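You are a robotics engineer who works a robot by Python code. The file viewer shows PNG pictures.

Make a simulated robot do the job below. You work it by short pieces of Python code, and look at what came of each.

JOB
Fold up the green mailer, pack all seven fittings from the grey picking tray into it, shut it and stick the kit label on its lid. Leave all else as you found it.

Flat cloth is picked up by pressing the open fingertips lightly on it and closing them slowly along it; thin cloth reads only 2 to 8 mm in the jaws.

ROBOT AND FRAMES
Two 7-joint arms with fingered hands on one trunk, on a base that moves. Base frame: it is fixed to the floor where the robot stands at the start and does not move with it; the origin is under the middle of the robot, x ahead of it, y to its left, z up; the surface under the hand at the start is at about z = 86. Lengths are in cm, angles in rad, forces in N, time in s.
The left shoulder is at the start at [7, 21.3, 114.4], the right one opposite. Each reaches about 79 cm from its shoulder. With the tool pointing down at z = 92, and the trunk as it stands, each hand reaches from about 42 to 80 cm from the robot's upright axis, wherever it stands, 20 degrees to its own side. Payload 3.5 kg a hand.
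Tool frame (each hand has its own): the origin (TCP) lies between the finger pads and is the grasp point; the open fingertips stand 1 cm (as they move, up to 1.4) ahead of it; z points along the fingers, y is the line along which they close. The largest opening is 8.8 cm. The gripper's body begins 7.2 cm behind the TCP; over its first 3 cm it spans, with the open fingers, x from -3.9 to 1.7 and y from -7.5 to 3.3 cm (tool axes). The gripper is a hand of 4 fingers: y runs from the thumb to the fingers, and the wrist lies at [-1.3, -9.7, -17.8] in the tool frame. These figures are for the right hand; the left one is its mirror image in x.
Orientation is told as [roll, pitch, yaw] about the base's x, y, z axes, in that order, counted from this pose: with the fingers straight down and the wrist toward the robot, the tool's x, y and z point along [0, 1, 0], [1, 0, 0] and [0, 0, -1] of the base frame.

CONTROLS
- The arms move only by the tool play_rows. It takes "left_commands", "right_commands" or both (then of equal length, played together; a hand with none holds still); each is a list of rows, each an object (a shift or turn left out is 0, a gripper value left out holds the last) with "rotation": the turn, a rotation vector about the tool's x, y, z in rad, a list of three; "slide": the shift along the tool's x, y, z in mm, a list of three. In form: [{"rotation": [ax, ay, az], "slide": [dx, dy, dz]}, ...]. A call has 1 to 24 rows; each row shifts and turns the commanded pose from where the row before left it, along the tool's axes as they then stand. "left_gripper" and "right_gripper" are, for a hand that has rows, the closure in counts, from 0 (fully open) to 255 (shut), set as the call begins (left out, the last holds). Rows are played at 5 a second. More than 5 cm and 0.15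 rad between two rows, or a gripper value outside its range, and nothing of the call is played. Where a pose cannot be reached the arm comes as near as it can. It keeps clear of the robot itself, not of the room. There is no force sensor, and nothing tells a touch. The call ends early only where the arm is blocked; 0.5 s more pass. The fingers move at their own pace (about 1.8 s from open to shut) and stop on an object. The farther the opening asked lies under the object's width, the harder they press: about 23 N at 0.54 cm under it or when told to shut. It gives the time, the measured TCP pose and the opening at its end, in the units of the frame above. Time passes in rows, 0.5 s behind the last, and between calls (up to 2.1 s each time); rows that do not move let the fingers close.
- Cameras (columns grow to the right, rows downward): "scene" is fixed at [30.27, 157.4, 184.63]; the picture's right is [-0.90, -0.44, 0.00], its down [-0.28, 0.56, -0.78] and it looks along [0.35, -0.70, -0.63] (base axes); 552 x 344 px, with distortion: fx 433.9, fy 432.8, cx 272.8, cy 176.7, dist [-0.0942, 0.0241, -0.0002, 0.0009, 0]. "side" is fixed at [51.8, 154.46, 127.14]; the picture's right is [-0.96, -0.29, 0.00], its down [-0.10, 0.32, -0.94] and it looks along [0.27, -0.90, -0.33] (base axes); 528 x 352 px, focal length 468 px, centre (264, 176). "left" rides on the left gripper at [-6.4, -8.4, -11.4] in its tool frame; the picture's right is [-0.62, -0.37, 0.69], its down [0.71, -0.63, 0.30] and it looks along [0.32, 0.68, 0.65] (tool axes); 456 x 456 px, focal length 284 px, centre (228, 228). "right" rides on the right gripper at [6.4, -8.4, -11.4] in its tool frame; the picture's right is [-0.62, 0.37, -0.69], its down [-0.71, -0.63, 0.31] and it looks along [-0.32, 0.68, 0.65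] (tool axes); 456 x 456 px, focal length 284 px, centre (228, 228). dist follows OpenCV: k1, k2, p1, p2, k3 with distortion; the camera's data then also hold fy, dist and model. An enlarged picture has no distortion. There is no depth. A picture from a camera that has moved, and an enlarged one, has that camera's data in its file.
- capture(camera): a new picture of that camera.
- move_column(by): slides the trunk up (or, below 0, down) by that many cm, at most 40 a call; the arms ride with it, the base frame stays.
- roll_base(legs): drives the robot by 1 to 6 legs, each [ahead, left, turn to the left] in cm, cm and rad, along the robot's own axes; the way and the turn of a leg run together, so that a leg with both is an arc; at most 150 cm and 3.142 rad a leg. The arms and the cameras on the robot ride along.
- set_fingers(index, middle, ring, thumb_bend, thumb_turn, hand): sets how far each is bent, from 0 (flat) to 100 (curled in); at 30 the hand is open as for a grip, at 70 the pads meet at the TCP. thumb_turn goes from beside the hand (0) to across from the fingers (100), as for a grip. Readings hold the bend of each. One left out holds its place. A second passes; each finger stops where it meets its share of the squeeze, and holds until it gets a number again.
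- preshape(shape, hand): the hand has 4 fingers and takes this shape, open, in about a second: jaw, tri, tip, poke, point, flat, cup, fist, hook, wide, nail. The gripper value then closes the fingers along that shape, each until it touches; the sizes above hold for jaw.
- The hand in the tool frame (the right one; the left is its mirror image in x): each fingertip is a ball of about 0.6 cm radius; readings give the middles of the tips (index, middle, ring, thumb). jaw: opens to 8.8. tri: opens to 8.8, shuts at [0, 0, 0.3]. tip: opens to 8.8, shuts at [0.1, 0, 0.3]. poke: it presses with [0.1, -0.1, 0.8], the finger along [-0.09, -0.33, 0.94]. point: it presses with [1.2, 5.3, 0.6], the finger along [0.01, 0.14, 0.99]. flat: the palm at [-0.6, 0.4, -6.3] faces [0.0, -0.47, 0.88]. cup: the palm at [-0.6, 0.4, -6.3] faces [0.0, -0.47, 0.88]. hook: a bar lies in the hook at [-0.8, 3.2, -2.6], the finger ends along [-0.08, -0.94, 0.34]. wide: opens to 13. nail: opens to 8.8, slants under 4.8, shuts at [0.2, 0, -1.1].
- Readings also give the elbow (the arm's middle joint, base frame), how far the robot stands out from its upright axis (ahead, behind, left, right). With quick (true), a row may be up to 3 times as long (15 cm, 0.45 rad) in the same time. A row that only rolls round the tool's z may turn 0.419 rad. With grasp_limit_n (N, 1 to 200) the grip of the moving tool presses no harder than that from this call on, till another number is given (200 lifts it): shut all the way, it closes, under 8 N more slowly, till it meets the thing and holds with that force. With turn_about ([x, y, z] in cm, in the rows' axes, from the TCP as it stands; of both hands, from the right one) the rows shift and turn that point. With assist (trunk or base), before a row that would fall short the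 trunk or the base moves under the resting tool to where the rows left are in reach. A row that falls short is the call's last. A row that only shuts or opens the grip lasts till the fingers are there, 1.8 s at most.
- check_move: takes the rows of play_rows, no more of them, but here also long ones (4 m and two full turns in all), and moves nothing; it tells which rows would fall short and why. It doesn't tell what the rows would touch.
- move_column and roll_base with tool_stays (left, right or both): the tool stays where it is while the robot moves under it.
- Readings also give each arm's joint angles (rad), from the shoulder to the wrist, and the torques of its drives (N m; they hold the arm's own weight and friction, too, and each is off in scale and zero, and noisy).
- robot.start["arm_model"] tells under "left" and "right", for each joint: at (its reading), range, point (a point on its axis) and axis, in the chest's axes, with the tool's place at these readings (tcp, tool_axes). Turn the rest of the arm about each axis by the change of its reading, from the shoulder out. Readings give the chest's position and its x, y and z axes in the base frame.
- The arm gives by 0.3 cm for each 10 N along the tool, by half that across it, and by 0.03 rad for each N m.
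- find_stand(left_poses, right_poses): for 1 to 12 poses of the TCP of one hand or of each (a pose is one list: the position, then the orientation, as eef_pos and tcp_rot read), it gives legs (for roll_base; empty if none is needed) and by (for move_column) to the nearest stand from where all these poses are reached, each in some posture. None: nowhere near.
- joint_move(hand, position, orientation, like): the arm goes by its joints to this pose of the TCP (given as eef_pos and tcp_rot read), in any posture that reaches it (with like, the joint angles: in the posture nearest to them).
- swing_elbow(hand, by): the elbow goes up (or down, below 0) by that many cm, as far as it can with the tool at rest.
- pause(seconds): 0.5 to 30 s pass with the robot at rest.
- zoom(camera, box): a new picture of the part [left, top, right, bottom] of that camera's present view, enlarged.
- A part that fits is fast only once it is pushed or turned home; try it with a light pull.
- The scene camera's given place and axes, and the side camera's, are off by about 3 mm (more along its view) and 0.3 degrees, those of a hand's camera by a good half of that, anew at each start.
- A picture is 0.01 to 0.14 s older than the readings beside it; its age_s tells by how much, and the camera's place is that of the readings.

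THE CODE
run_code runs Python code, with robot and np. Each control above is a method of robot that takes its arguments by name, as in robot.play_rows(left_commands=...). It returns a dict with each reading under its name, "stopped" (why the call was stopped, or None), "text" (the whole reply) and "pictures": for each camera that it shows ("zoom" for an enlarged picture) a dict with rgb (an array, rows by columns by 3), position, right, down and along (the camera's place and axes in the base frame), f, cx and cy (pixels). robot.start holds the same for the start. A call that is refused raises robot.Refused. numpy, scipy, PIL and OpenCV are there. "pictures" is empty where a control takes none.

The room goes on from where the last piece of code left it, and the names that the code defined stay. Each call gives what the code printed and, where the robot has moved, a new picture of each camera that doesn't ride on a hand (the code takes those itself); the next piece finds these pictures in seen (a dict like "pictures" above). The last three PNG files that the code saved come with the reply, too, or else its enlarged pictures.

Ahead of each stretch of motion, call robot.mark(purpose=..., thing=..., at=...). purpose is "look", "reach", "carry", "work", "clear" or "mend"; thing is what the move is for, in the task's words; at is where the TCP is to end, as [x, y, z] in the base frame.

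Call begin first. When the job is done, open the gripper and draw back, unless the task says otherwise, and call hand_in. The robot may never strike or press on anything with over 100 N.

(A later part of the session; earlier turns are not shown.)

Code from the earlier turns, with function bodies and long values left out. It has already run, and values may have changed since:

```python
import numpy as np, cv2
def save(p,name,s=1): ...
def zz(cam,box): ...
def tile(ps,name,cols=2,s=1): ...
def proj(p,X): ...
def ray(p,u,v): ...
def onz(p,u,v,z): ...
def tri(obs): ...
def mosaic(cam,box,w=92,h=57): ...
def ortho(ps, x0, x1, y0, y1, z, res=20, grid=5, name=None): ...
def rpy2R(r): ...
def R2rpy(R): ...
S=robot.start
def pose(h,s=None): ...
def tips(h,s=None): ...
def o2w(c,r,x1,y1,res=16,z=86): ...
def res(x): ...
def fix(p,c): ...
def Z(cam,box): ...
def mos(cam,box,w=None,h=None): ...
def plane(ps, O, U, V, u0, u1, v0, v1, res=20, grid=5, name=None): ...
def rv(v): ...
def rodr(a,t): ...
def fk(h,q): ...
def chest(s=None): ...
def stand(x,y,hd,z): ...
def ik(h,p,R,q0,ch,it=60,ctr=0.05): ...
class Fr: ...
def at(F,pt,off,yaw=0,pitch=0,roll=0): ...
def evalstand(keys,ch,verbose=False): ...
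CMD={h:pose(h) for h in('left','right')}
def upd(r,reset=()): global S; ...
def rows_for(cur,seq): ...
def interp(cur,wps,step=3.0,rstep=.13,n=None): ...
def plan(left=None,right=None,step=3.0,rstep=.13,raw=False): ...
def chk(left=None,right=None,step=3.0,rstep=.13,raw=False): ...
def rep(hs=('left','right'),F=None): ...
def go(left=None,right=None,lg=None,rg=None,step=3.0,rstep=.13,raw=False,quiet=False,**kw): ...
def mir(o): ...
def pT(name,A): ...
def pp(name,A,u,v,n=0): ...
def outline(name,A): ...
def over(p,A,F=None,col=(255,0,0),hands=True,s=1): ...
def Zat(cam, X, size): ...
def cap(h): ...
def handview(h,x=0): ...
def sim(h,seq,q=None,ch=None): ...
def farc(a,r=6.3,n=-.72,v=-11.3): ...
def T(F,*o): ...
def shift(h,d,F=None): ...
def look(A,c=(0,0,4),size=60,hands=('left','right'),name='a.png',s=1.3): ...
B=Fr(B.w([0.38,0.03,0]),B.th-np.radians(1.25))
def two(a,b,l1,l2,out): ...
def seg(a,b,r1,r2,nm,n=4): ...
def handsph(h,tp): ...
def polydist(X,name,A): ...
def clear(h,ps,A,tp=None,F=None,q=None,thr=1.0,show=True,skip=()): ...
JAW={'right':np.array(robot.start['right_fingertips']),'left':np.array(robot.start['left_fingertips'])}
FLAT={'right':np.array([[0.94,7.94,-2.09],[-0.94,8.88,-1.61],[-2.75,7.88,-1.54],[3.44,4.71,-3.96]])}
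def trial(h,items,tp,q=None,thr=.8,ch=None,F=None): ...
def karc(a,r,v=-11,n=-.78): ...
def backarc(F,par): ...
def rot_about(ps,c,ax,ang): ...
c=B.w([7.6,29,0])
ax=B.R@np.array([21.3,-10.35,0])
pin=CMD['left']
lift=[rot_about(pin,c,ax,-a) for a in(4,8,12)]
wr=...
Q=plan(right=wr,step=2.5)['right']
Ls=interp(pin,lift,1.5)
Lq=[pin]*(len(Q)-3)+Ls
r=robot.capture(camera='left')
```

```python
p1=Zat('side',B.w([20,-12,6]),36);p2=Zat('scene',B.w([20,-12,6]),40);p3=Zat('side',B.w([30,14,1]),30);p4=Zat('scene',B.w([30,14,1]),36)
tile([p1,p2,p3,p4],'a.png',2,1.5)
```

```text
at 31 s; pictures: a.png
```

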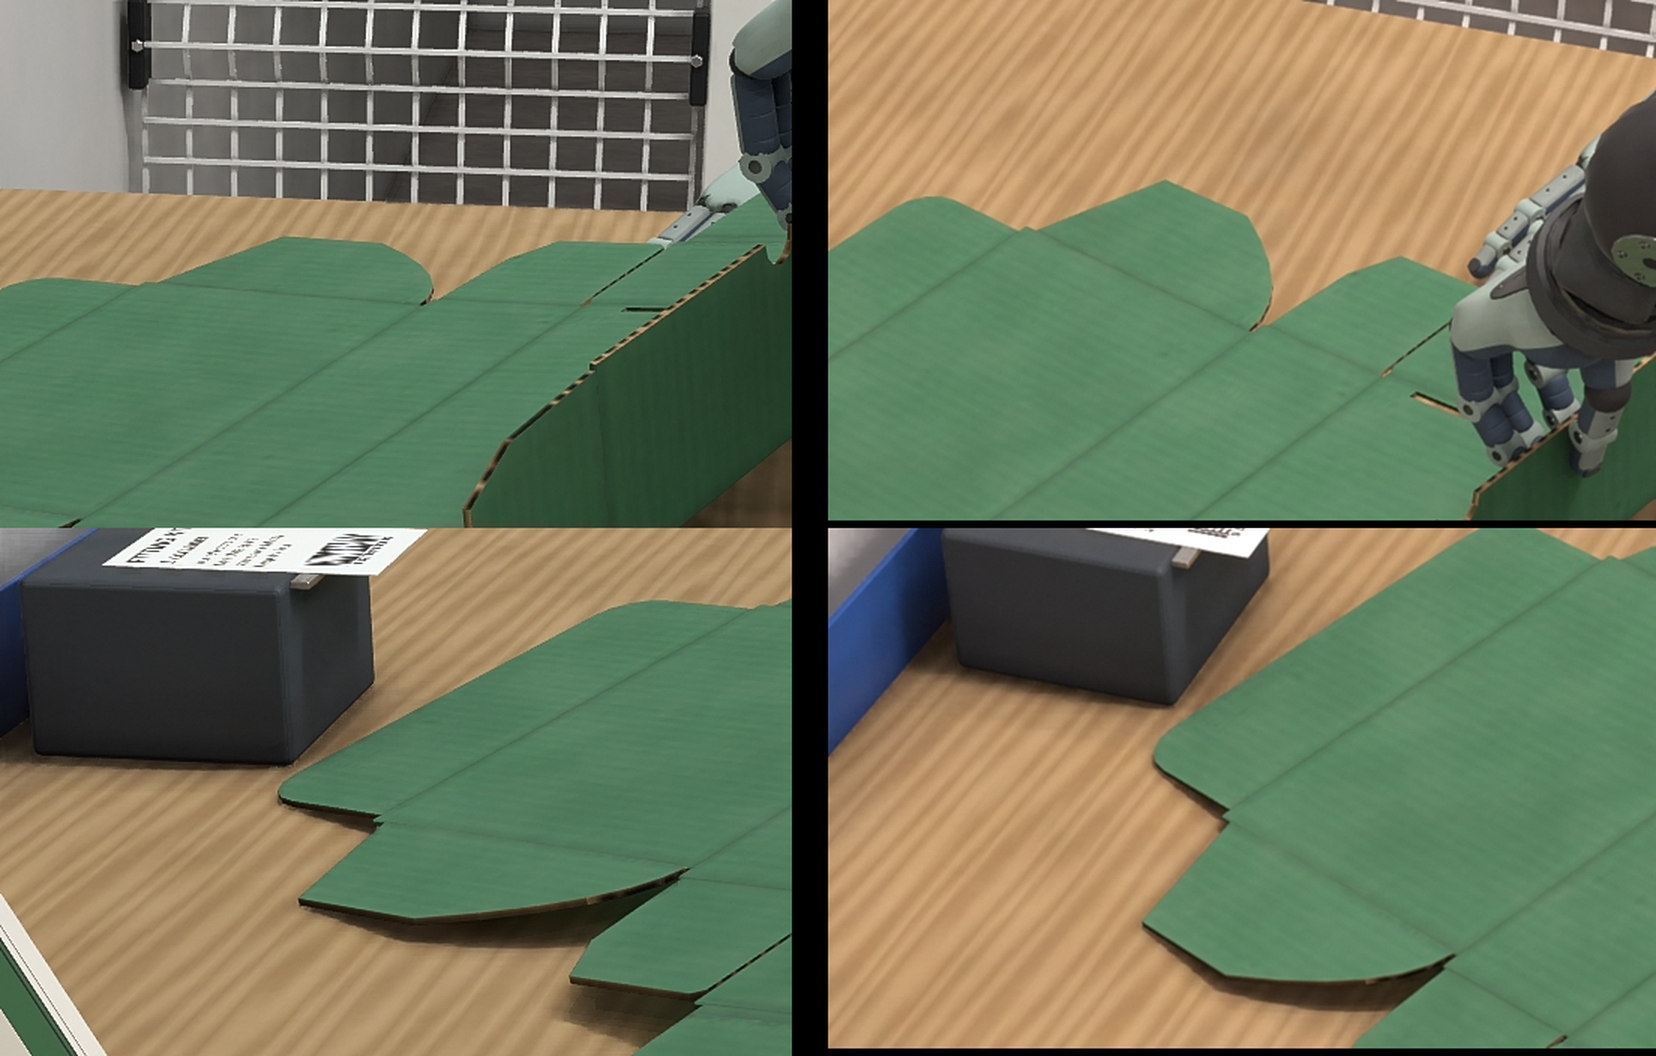

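```python
def px(p,x,y,s=1.5,w=828,h=528): return (p,(x%w)/s,(y%h)/s)
print('wing tip (28.9,-18.65)');T(B,px(p1,283,237),px(p2,1165,180))
print('wing (23,-18.65)');T(B,px(p1,382,243),px(p2,1246,215))
print('notch (16.1,-11.75)');T(B,px(p1,424,304),px(p2,1251,330))
print('ear tip (14.2,-20.25)');T(B,px(p1,558,241),px(p2,1401,256))
print('slit (8.3,-12.6)');T(B,px(p1,584,304),px(p2,1383,376))
print('lwing (28.9,18.65)');T(B,px(p3,300,899),px(p4,1144,922))
print('lnotch (16.1,11.75)');T(B,px(p3,688,869),px(p4,1454,955))
```

```text
wing tip (28.9,-18.65)
[ 29.61 -14.69   5.14] [0.01 0.01]
wing (23,-18.65)
[ 23.8  -15.14   5.78] [0.04 0.04]
notch (16.1,-11.75)
[16.19 -9.    5.51] [0.05 0.05]
ear tip (14.2,-20.25)
[ 15.24 -17.52   6.86] [0.05 0.05]
slit (8.3,-12.6)
[  8.34 -10.16   6.72] [0. 0.]
lwing (28.9,18.65)
[25.99 21.95  0.09] [0.03 0.03]
lnotch (16.1,11.75)
[14.04 14.28  2.09] [0.04 0.04]
at 31 s; pictures: none, as the robot has not moved
```

```python
B=Fr(B.w([-.8,.8,0]),B.th+np.radians(5))
wr=[at(B,[16.0,-18,1.1],FLAT['right'][1],87,15),at(B,[16.0,-10.8,1.0],FLAT['right'][1],87,15)]
clear('right',wr[-1],{'F':90,'K':30,'Ker':40,'Wr':40})
r=chk(right=wr,step=2)
if 'short' not in r['text']:
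    go(right=wr,step=2)
    go([lift[1],lift[0],(pin[0]+[0,0,.3],pin[1])],step=1.5)
    look({'F':90,'K':12},(8,-3,3),62)
```

```text
K:idx2 0.1, Ker:idx1 -0.1, table:midT 0.5
check 9 rows: every row is in reach
right fingertips at the last pose, as now bent (base frame): [[79.0, 29.8, 87.6], [81.2, 29.9, 87.3], [82.5, 28.5, 87.5], [75.4, 27.4, 88.4]]
right tcp [77.27 22.9  83.33] box [ 14.67 -18.92  -2.85] err [ 0.04 -0.02  0.  ] rot [0.003 0.002 0.001] w 8.08 
   tips [[14.1, -11.72, 1.26], [16.04, -10.79, 1.0], [17.73, -11.65, 1.19], [11.42, -15.24, 2.21]] q [1.429, 0.674, 0.871, 1.035, -0.145, -0.545, -1.649]
left tcp [59.97 42.23 92.46] box [-8.42 -7.11  6.28] err [-0.27  0.01  0.18] rot [ 0.002 -0.006  0.   ] w 0.0 
   tips [[-8.13, -7.7, 5.95], [-8.11, -6.09, 6.01], [-8.22, -4.69, 6.43], [-9.12, -7.05, 6.04]] q [2.126, 0.07, 0.607, 1.984, 0.274, 0.38, -0.468]
at 35 s; pictures: scene, side, a.png
```

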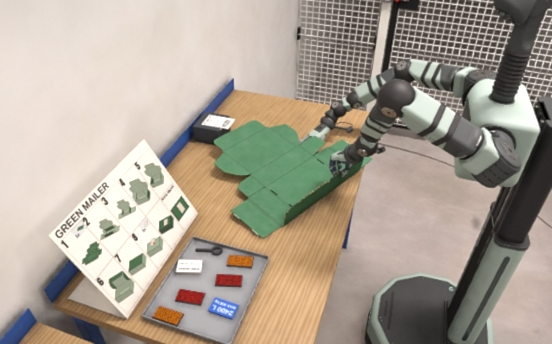

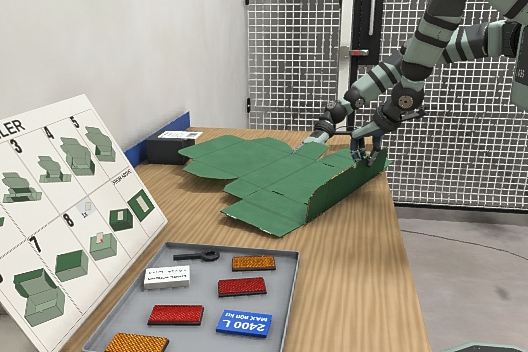

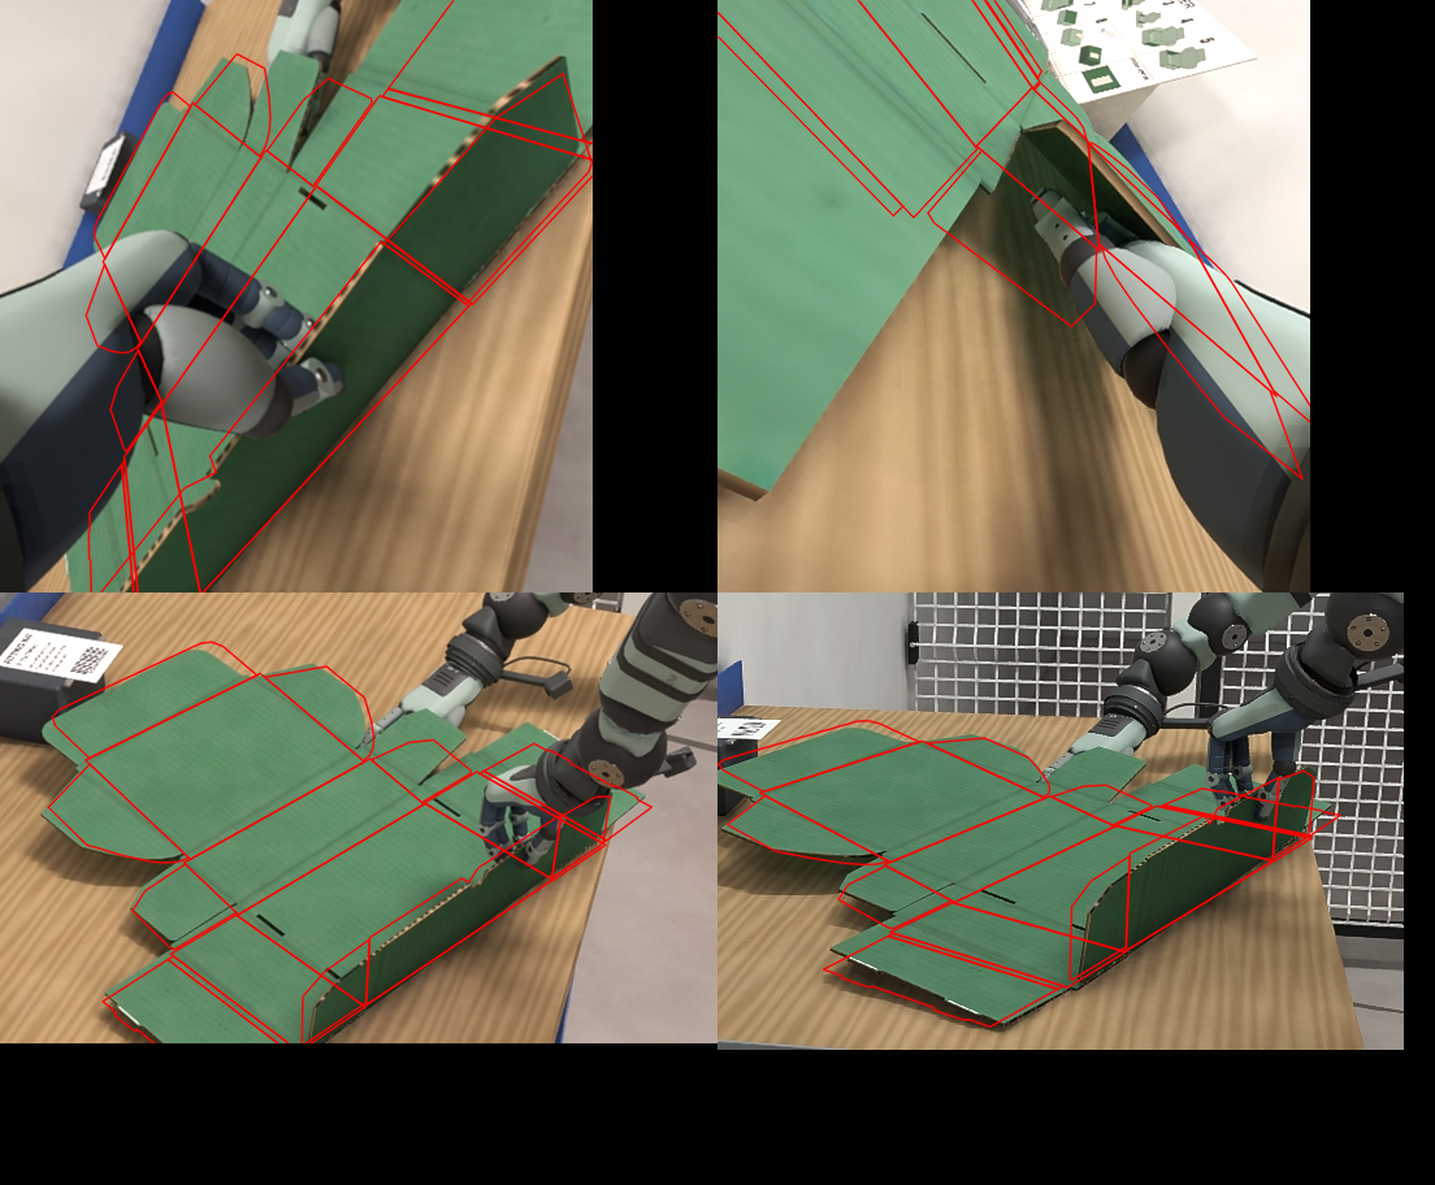

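```python
p1=Zat('side',[113,35,92],22);p2=Zat('scene',[113,35,92],26)
tile([p1,p2],'a.png',2,1.5)
```

```text
at 35 s; pictures: a.png
```

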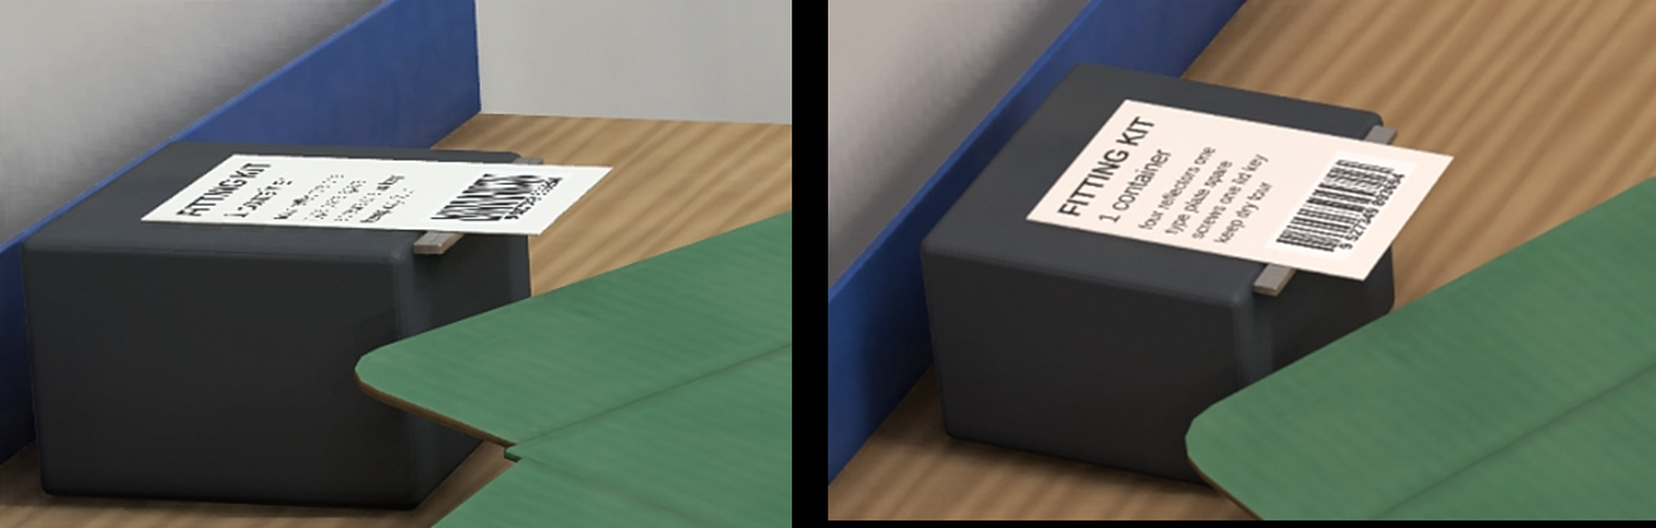

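```python
W=Fr([0,0,0],0)
LAB=[T(W,px(p1,*a),px(p2,*b)) for a,b in[((141,220),(1026,219)),((236,154),(1126,99)),((613,168),(1454,157)),((544,235),(1365,280))]]
print(B.l(np.array(LAB)).round(1))
print('peel bar');T(W,px(p1,415,245),px(p2,1255,285));T(W,px(p1,439,246),px(p2,1278,289))
print('lid corner (32,11.75)');T(B,px(p1,505,452),(Zat('scene',[113,35,92],26),0,0)) if 0 else None
X,_=tri([px(p1,358,368),px(p2,1188,440)]);print(X,B.l(X))
```

```text
[119.44  37.76  93.59] [0.05 0.05]
[120.53  30.2   93.63] [0.07 0.07]
[109.26  28.54  93.58] [0.03 0.03]
[108.03  36.11  93.59] [0.08 0.08]
[[48.7 10.1  7.4]
 [52.4  3.4  7.5]
 [42.5 -2.2  7.4]
 [38.6  4.5  7.4]]
peel bar
[111.1   37.7   93.47] [0.03 0.03]
[110.42  37.53  93.44] [0.01 0.01]
lid corner (32,11.75)
[109.87151411  43.81306436  91.7766225 ] [37.56765045 12.31610398  5.5966225 ]
at 35 s; pictures: none, as the robot has not moved
```

```python
robot.mark(purpose='work',thing='green mailer back wall',at=[float(v) for v in B.w([-9.5,-7,.5])])
go([shift('left',[-1.4,0,0])],[shift('right',[-1.4,0,0])],step=.7,quiet=True)
B=Fr(B.w([-1.4,0,0]),B.th)
p0=CMD['left']
hold=at(B,[-3.1,-6,-.1],JAW['left'][1],0,-3)
pre=at(B,[-3.1,-6,3.5],JAW['left'][1],0,-3)
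Lq=[p0,p0]+interp(p0,[pre],n=5)+interp(pre,[hold],n=5)
r=chk(Lq,raw=True)
if 'short' not in r['text']:
    go(Lq,raw=True,lg=0);rep(['right'])
    look({'F':90,'K':16},(8,-3,3),62)
```

```text
check 12 rows: every row is in reach
left fingertips at the last pose, as now bent (base frame): [[59.1, 42.2, 86.4], [59.5, 43.6, 86.4], [59.8, 45.0, 86.9], [58.3, 43.0, 86.6]]
left tcp [59.18 42.62 87.46] box [-7.9  -7.03  1.28] err [ 0.16 -0.12  0.87] rot [ 0.007 -0.028  0.005] w 8.59 
   tips [[-3.21, -7.4, 0.8], [-2.93, -6.09, 0.97], [-2.98, -4.73, 1.09], [-12.77, -7.07, 1.27]] q [1.998, 0.0, 0.572, 1.927, 0.316, 0.469, -0.365]
right tcp [75.56 23.15 83.27] box [ 14.38 -19.31  -2.91] err [-0.25 -0.4  -0.06] rot [-0.003  0.002  0.003] w 0.0 
   tips [[13.85, -12.04, 1.03], [15.71, -11.2, 0.79], [17.44, -12.14, 0.95], [11.13, -15.6, 2.13]] q [1.447, 0.716, 0.887, 1.143, -0.099, -0.482, -1.693]
at 41 s; pictures: scene, side, a.png
```

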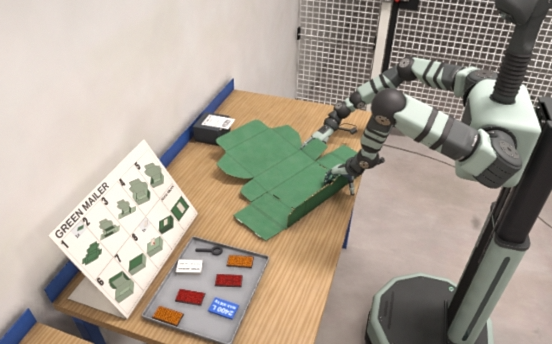

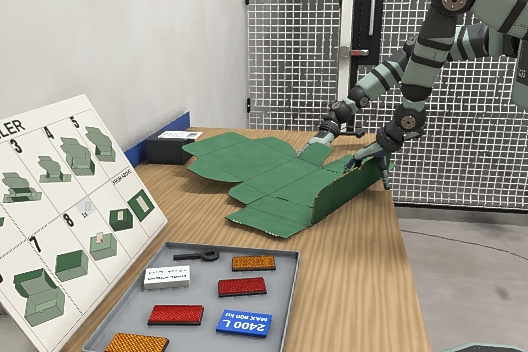

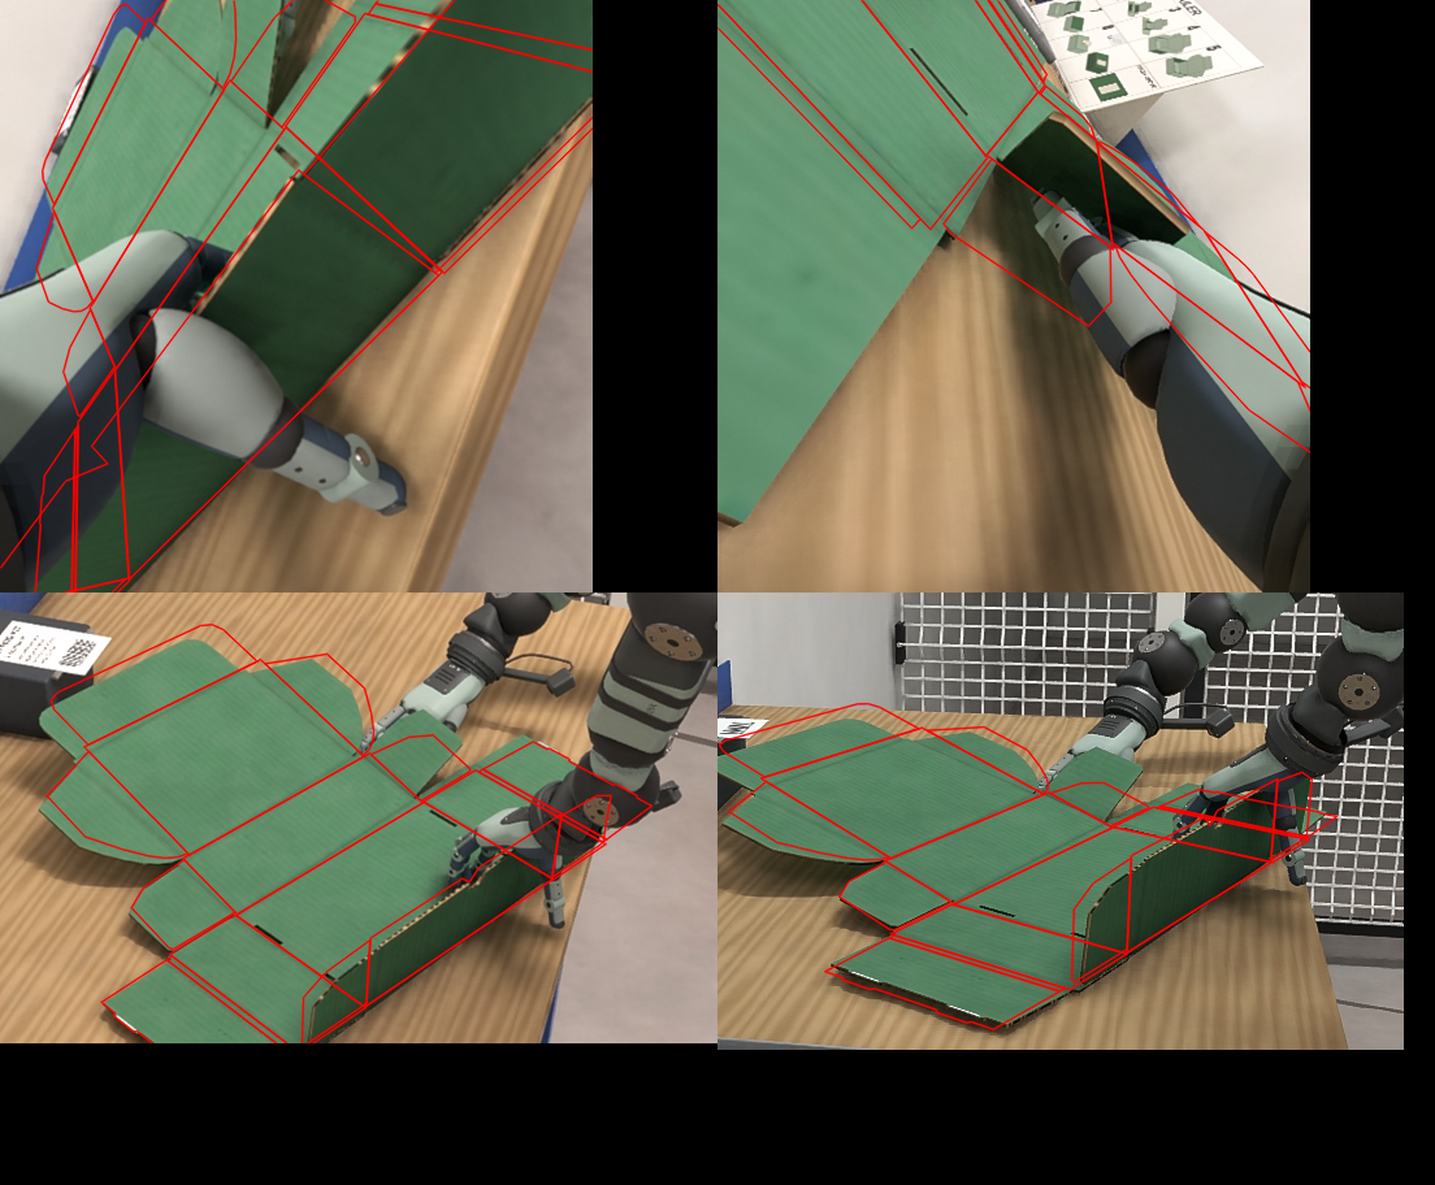

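```python
p1=Zat('side',B.w([-5,-6,4]),20);p2=Zat('scene',B.w([-5,-6,4]),24);p3=Zat('side',B.w([0,16,1]),28);p4=Zat('scene',B.w([0,16,1]),32)
tile([p1,p2,p3,p4],'a.png',2,1.5)
tile([Z('left',[60,150,240,330]),Z('right',[160,60,380,280])],'b.png',2,1.5)
print(S['left_bend'],S['left_fingertips'],S['left_joint torques'])
```

```text
[32.0, 31.0, 30.0, 30.0, 97.0] [[-0.4, 4.7, 0.36], [0.91, 4.98, 0.2], [2.27, 4.94, 0.09], [-0.02, -4.87, 0.13]] [9.15, -0.41, 0.57, 0.73, 0.33, -1.81, -0.06]
at 41 s; pictures: a.png, b.png
```

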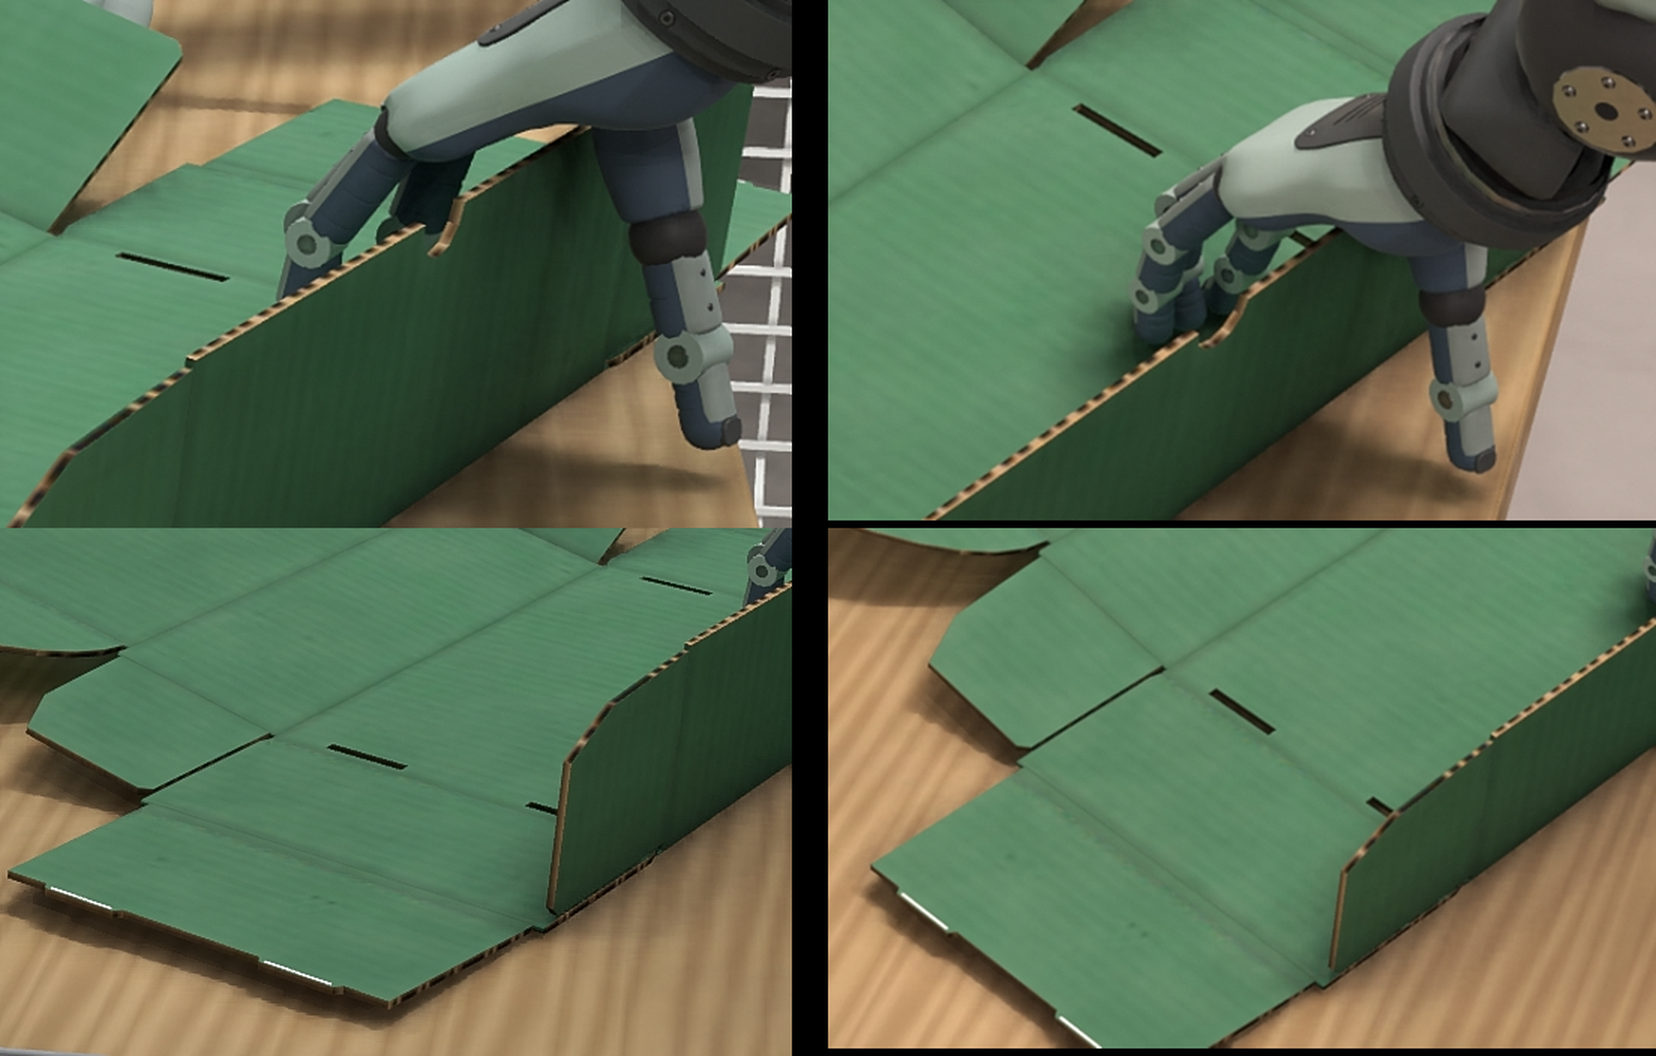

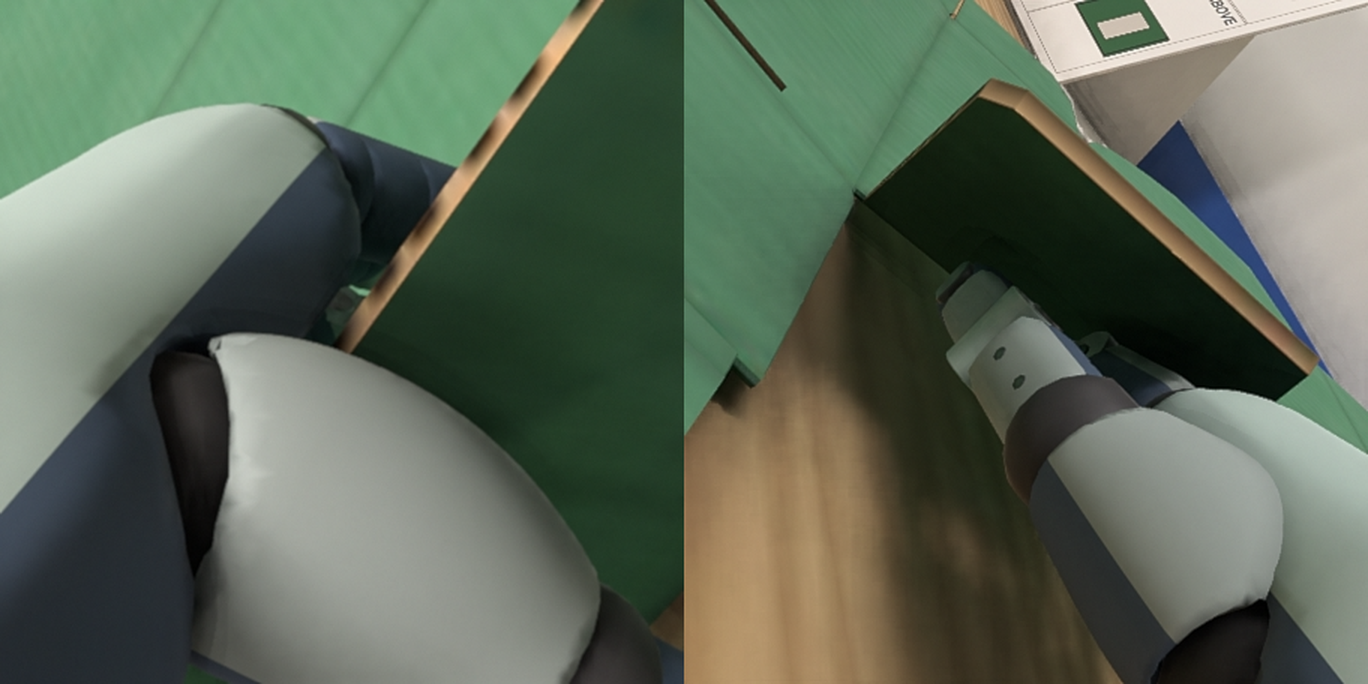

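```python
def fitpose(pairs):
    # pairs: (local model point, measured point in B) -> planar pose
    global B
    a=np.array([p[0][:2] for p in pairs],float);b=np.array([p[1][:2] for p in pairs],float)
    ac,bc=a-a.mean(0),b-b.mean(0);t=np.arctan2((ac[:,0]*bc[:,1]-ac[:,1]*bc[:,0]).sum(),(ac*bc).sum())
    Rm=rodr([0,0,1],t)[:2,:2];o=b.mean(0)-Rm@a.mean(0)
    print('shift',o.round(2),'turn',np.degrees(t).round(2),'res',np.abs(a@Rm.T+o-b).max().round(2))
    B=Fr(B.w([o[0],o[1],0]),B.th+t);print(B.O.round(2),np.degrees(B.th).round(2))
pr=[((6,12.2),T(B,px(p3,330,747),px(p4,1212,692))),((2.7,12.2),T(B,px(p3,405,767),px(p4,1273,731))),
((6,-12.2),T(B,px(p1,118,256),px(p2,1075,107))),((2.7,-12.2),T(B,px(p1,228,278),px(p2,1159,153))),((-2.7,12.2),T(B,px(p3,528,805),px(p4,1369,801)))]
T(B,px(p3,8,873),px(p4,872,865));T(B,px(p3,29,732),px(p4,930,663));T(B,px(p1,423,226),px(p2,1197,333))
fitpose(pr)
```

```text
[ 5.44 12.85  0.56] [0.04 0.04]
[ 2.16 12.61  0.48] [0.03 0.03]
[  6.41 -11.56   0.52] [0.03 0.03]
[  3.01 -11.72   0.53] [0.03 0.03]
[-3.2  12.56  0.32] [0.02 0.02]
[ 6.52 29.49  1.04] [0.03 0.03]
[13.33 20.91  1.81] [0.08 0.08]
[-9.    1.12  7.75] [0.02 0.02]
shift [-0.08  0.4 ] turn 2.09 res 0.08
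[69.15 46.74 86.18] -18.99
at 41 s; pictures: none, as the robot has not moved
```

```python
B=Fr(B.O+[0,0,.1],B.th)
par=[(25,7.6,88,13,0,1),(35,7.6,90,12,5,1),(45,7.6,93,10,10,1),(57,6.0,96,5,17,0),(70,6.2,99,0,25,0)]
it=backarc(B,par);wr=[i[1] for i in it]
print([B.l(w[0]+FLAT['right']@w[1].T).round(1).tolist() for w in wr])
r=chk(right=wr,step=1.0,rstep=.08)
if 'short' not in r['text']:
    robot.mark(purpose='work',thing='green mailer back wall',at=[float(v) for v in wr[-1][0]])
    go(right=wr,step=1.0,rstep=.08);rep(['left'])
    look({'F':85,'K':70},(6,-3,8),62)
```

```text
[[[13.5, -12.0, 2.8], [15.4, -11.0, 2.5], [17.2, -12.0, 2.2], [10.9, -15.4, 3.9]], [[13.0, -12.0, 4.2], [14.9, -11.0, 3.7], [16.7, -12.0, 3.3], [10.6, -15.6, 5.5]], [[12.4, -12.1, 5.5], [14.1, -11.0, 4.8], [15.9, -11.9, 4.3], [10.3, -15.7, 7.1]], [[12.1, -11.0, 4.6], [13.7, -9.9, 3.7], [15.5, -10.7, 3.0], [10.6, -14.6, 6.9]], [[11.1, -11.0, 5.6], [12.4, -9.8, 4.3], [14.1, -10.6, 3.5], [10.1, -14.4, 8.3]]]
check 10 rows: every row is in reach
right fingertips at the last pose, as now bent (base frame): [[75.7, 32.5, 91.7], [77.4, 33.2, 90.7], [79.0, 32.3, 90.3], [73.8, 29.7, 94.6]]
right tcp [74.89 24.37 89.26] box [ 12.71 -19.29   2.98] err [ 0.44 -0.44 -0.29] rot [ 0.009 -0.026 -0.031] w 0.0 
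   tips [[11.75, -11.25, 5.14], [13.06, -10.26, 4.18], [15.01, -10.64, 3.87], [10.5, -14.83, 8.05]] q [1.398, 0.26, 0.756, 0.265, 0.129, -1.438, -1.475]
left tcp [59.32 42.91 87.92] box [-8.05 -6.82  1.64] err [0.19 0.19 1.33] rot [ 0.014 -0.053  0.012] w 8.72 
   tips [[-3.21, -7.45, 1.32], [-3.16, -6.03, 1.25], [-3.05, -4.67, 1.59], [-12.92, -6.72, 1.51]] q [2.007, 0.003, 0.572, 1.943, 0.318, 0.501, -0.36]
at 44 s; pictures: scene, side, a.png
```

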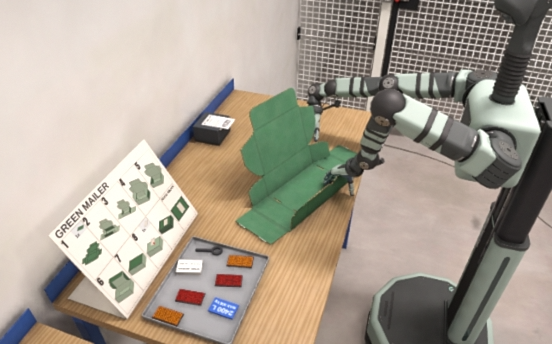

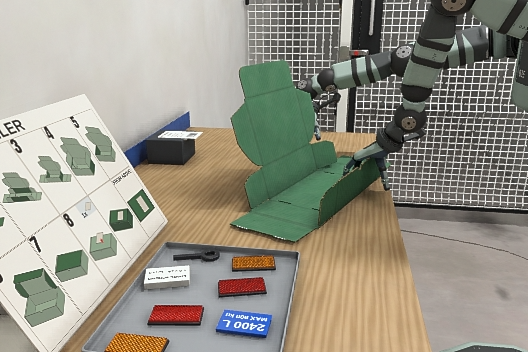

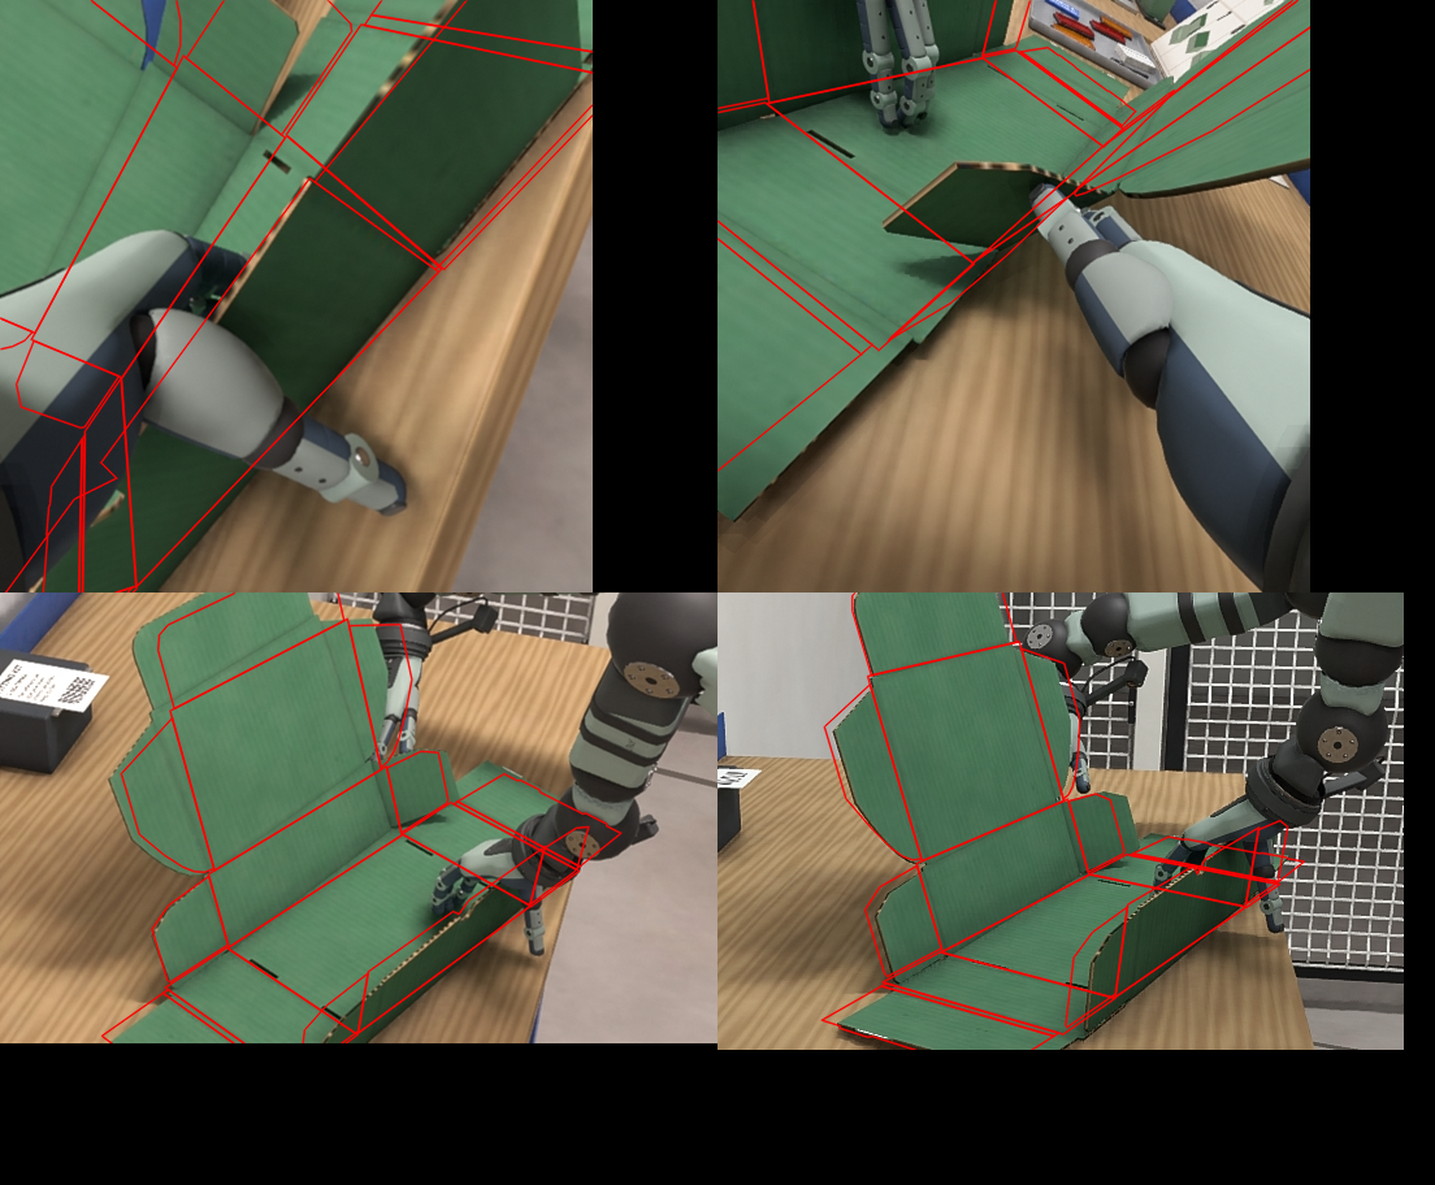

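```python
print(S['left_joint torques'],S['right_joint torques'],S['left_bend'],S['right_bend'])
p1=Zat('side',B.w([2,-8,4]),28);p2=Zat('scene',B.w([2,-8,4]),32);p3=Zat('side',B.w([0,14,3]),30);p4=Zat('scene',B.w([0,14,3]),36)
tile([p1,p2,p3,p4],'a.png',2,1.5)
tile([Z('right',[60,0,200,140]),Z('right',[180,80,340,240])],'b.png',2,1.5)
```

```text
[3.15, -2.06, 1.34, 2.2, -0.98, -3.61, -0.05] [18.6, -3.41, 3.48, -1.39, -1.66, -1.78, 0.03] [31.0, 31.0, 30.0, 30.0, 97.0] [0.0, 0.0, 0.0, 32.0, 0.0]
at 44 s; pictures: a.png, b.png
```

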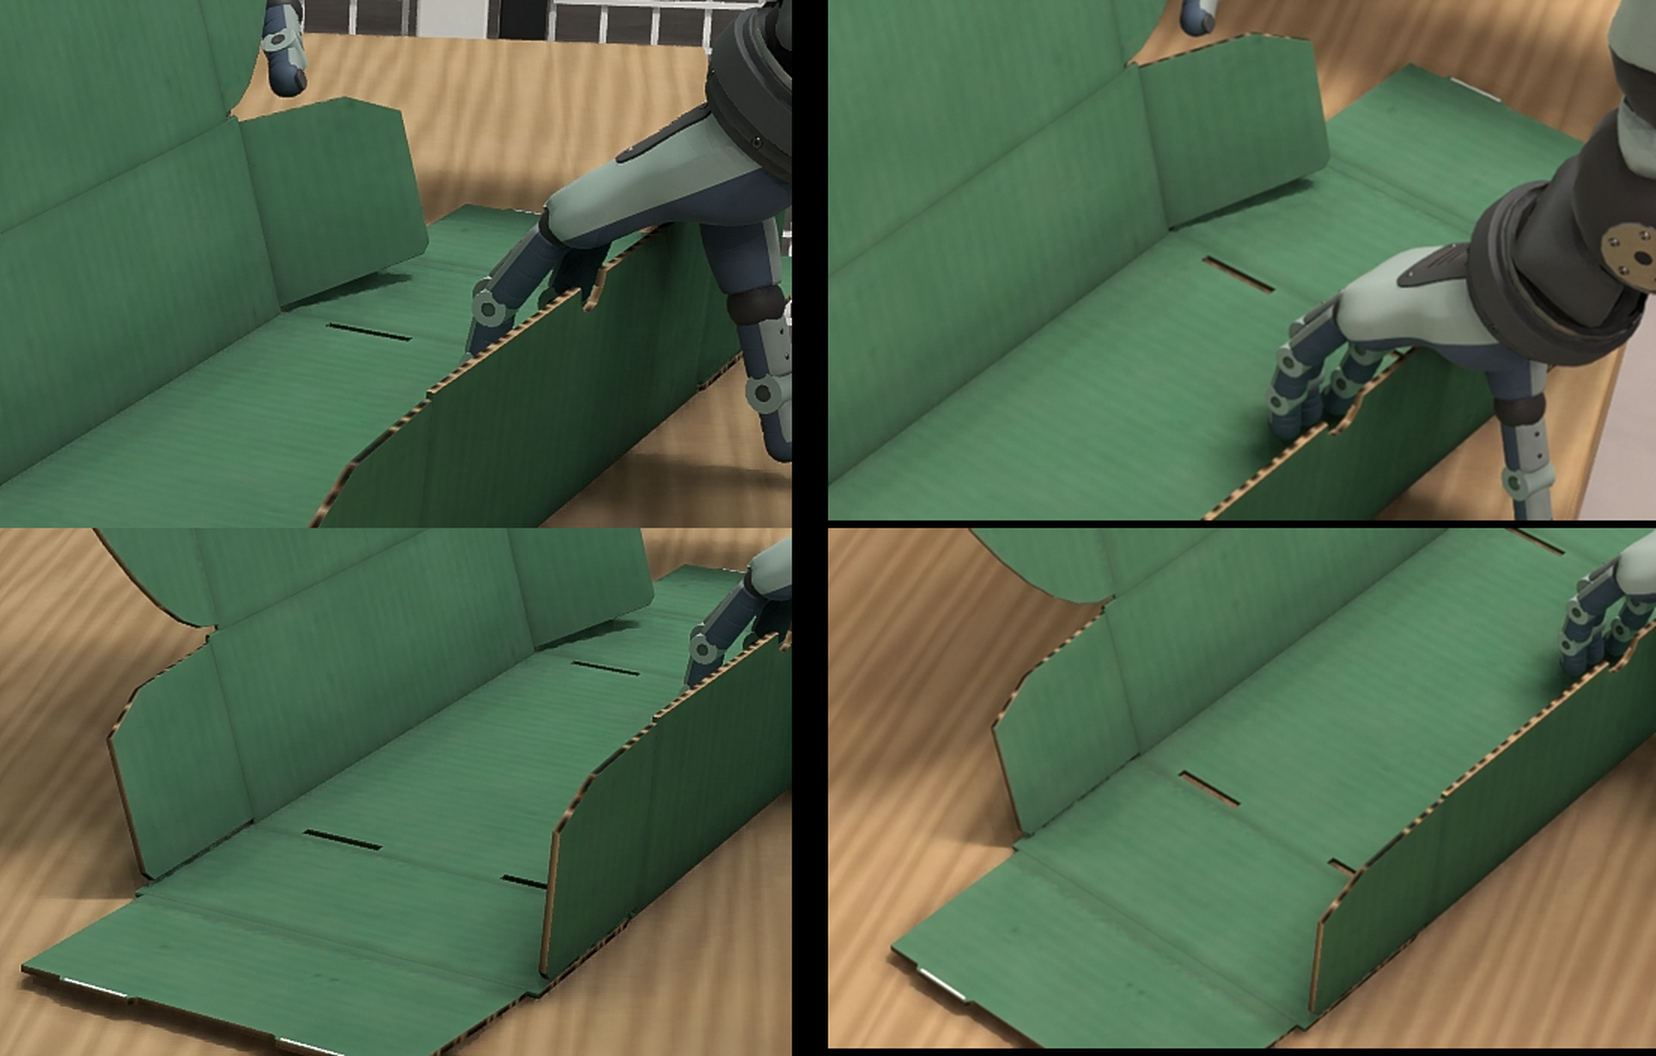

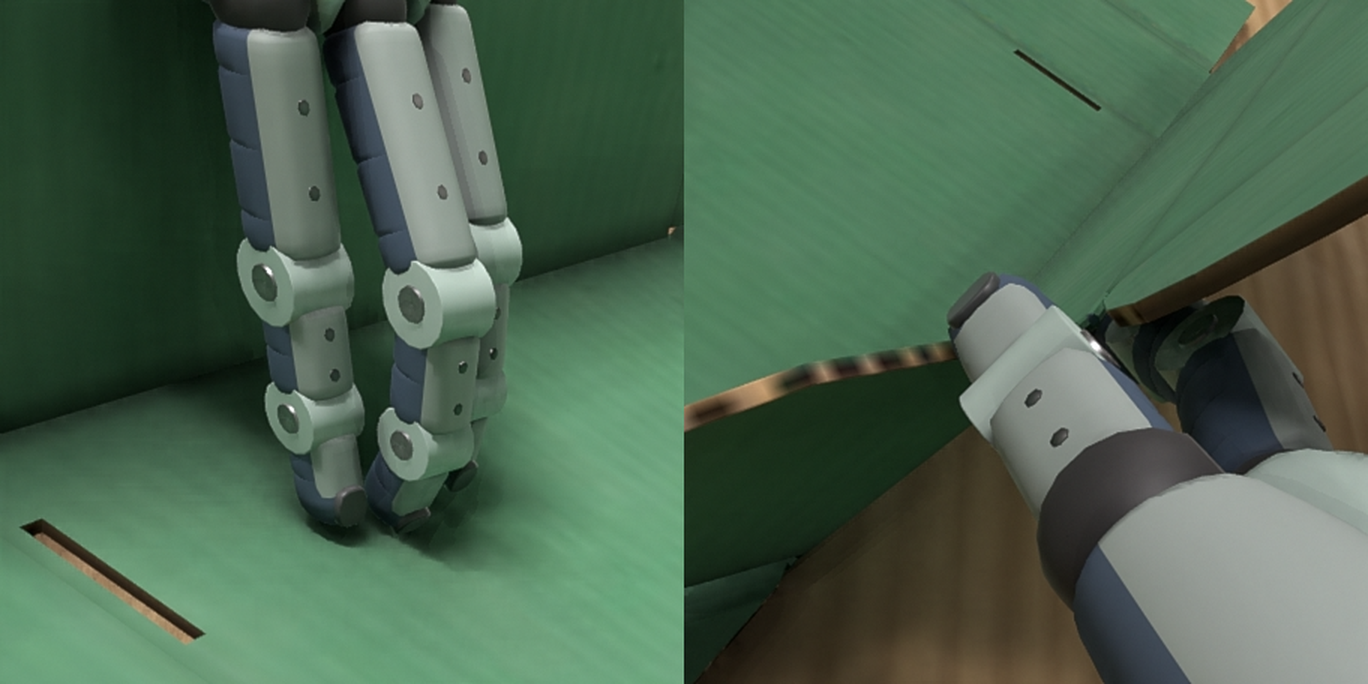

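```python
pr=[((6,12.2),T(B,px(p3,305,832),px(p4,1181,773))),((2.7,12.2),T(B,px(p3,381,848),px(p4,1238,803))),
((6,-12.2),T(B,px(p1,328,325),px(p2,1204,258))),((2.7,-12.2),T(B,px(p1,410,339),px(p2,1273,290))),((-2.7,12.2),T(B,px(p3,503,878),px(p4,1330,860)))]
fitpose(pr)
print('notch F');T(B,px(p1,579,290),px(p2,1324,424));T(B,px(p1,604,265),px(p2,1359,391))
print('K top r');T(B,px(p1,237,118),px(p2,1137,65));print('K top l');T(B,px(p3,208,637),px(p4,1104,607))
print('Ker tip');T(B,px(p1,401,111),px(p2,1312,42))
print('flap');T(B,px(p3,22,967),px(p4,891,946))
pc=Z('right',[60,0,200,140])
for uv in[(22/1.5,527/1.5),(203/1.5,635/1.5)]: print([B.l(onz(pc,*uv,z)).round(2) for z in(86.3,86.6,86.9)])
rep()
```

```text
[ 4.98 13.    0.05] [0.03 0.03]
[ 1.73 12.61  0.04] [0.07 0.07]
[  6.5  -11.35   0.06] [0.04 0.04]
[  3.22 -11.73   0.04] [0.01 0.01]
[-3.64 12.42  0.02] [0.04 0.04]
shift [-0.23  0.37] turn 3.54 res 0.1
[69.06 47.17 86.28] -15.45
notch F
[-8.7   1.19  7.68] [0.05 0.05]
[-8.72 -0.87  7.96] [0.04 0.04]
K top r
[ 10.21 -12.46   7.43] [0.02 0.02]
K top l
[10.32 12.53  7.45] [0.04 0.04]
Ker tip
[  6.63 -19.49   6.59] [0.01 0.01]
flap
[ 7.53 29.    0.47] [0.05 0.05]
[array([ -5.6 , -12.81,   0.02]), array([ -5.3 , -13.11,   0.32]), array([ -4.99, -13.4 ,   0.62])]
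[array([ -2.29, -12.43,   0.02]), array([ -2.05, -12.73,   0.32]), array([ -1.8 , -13.03,   0.62])]
left tcp [59.32 42.91 87.92] box [-8.25 -6.7   1.64] err [0.2  0.18 1.33] rot [ 0.011 -0.054  0.012] w 8.72 
   tips [[-3.46, -7.63, 1.32], [-3.32, -6.21, 1.25], [-3.13, -4.86, 1.59], [-13.1, -6.3, 1.51]] q [2.007, 0.003, 0.572, 1.943, 0.318, 0.501, -0.36]
right tcp [74.89 24.37 89.26] box [ 11.7  -20.42   2.98] err [ 0.42 -0.47 -0.29] rot [ 0.007 -0.027 -0.031] w 0.0 
   tips [[11.24, -12.34, 5.14], [12.61, -11.43, 4.18], [14.53, -11.93, 3.87], [9.77, -15.84, 8.05]] q [1.398, 0.26, 0.756, 0.265, 0.129, -1.438, -1.475]
at 44 s; pictures: 233_zoom.png
```

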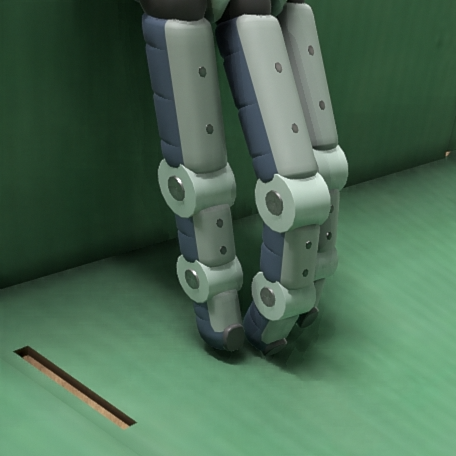

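```python
def dots(p,hs=('left','right'),s=1,A=None):
    im=over(p,A,s=s)
    for h in hs:
        X=tips(h)
        for x in X:
            d=(x-p['position'])@p['along']
            if d<1: continue
            u,v=proj(p,x)*s
            cv2.circle(im,(int(u*16),int(v*16)),int(16*s*p['f']*.6/d),(255,0,255),1,cv2.LINE_AA,4)
    return im
tile([dots(Zat('side',B.w([-6,-6,3]),20)),dots(Zat('scene',B.w([-6,-6,3]),24)),dots(pc),dots(Zat('side',B.w([9,-14,6]),20))],'a.png',2,1.5)
```

```text
at 44 s; pictures: a.png
```

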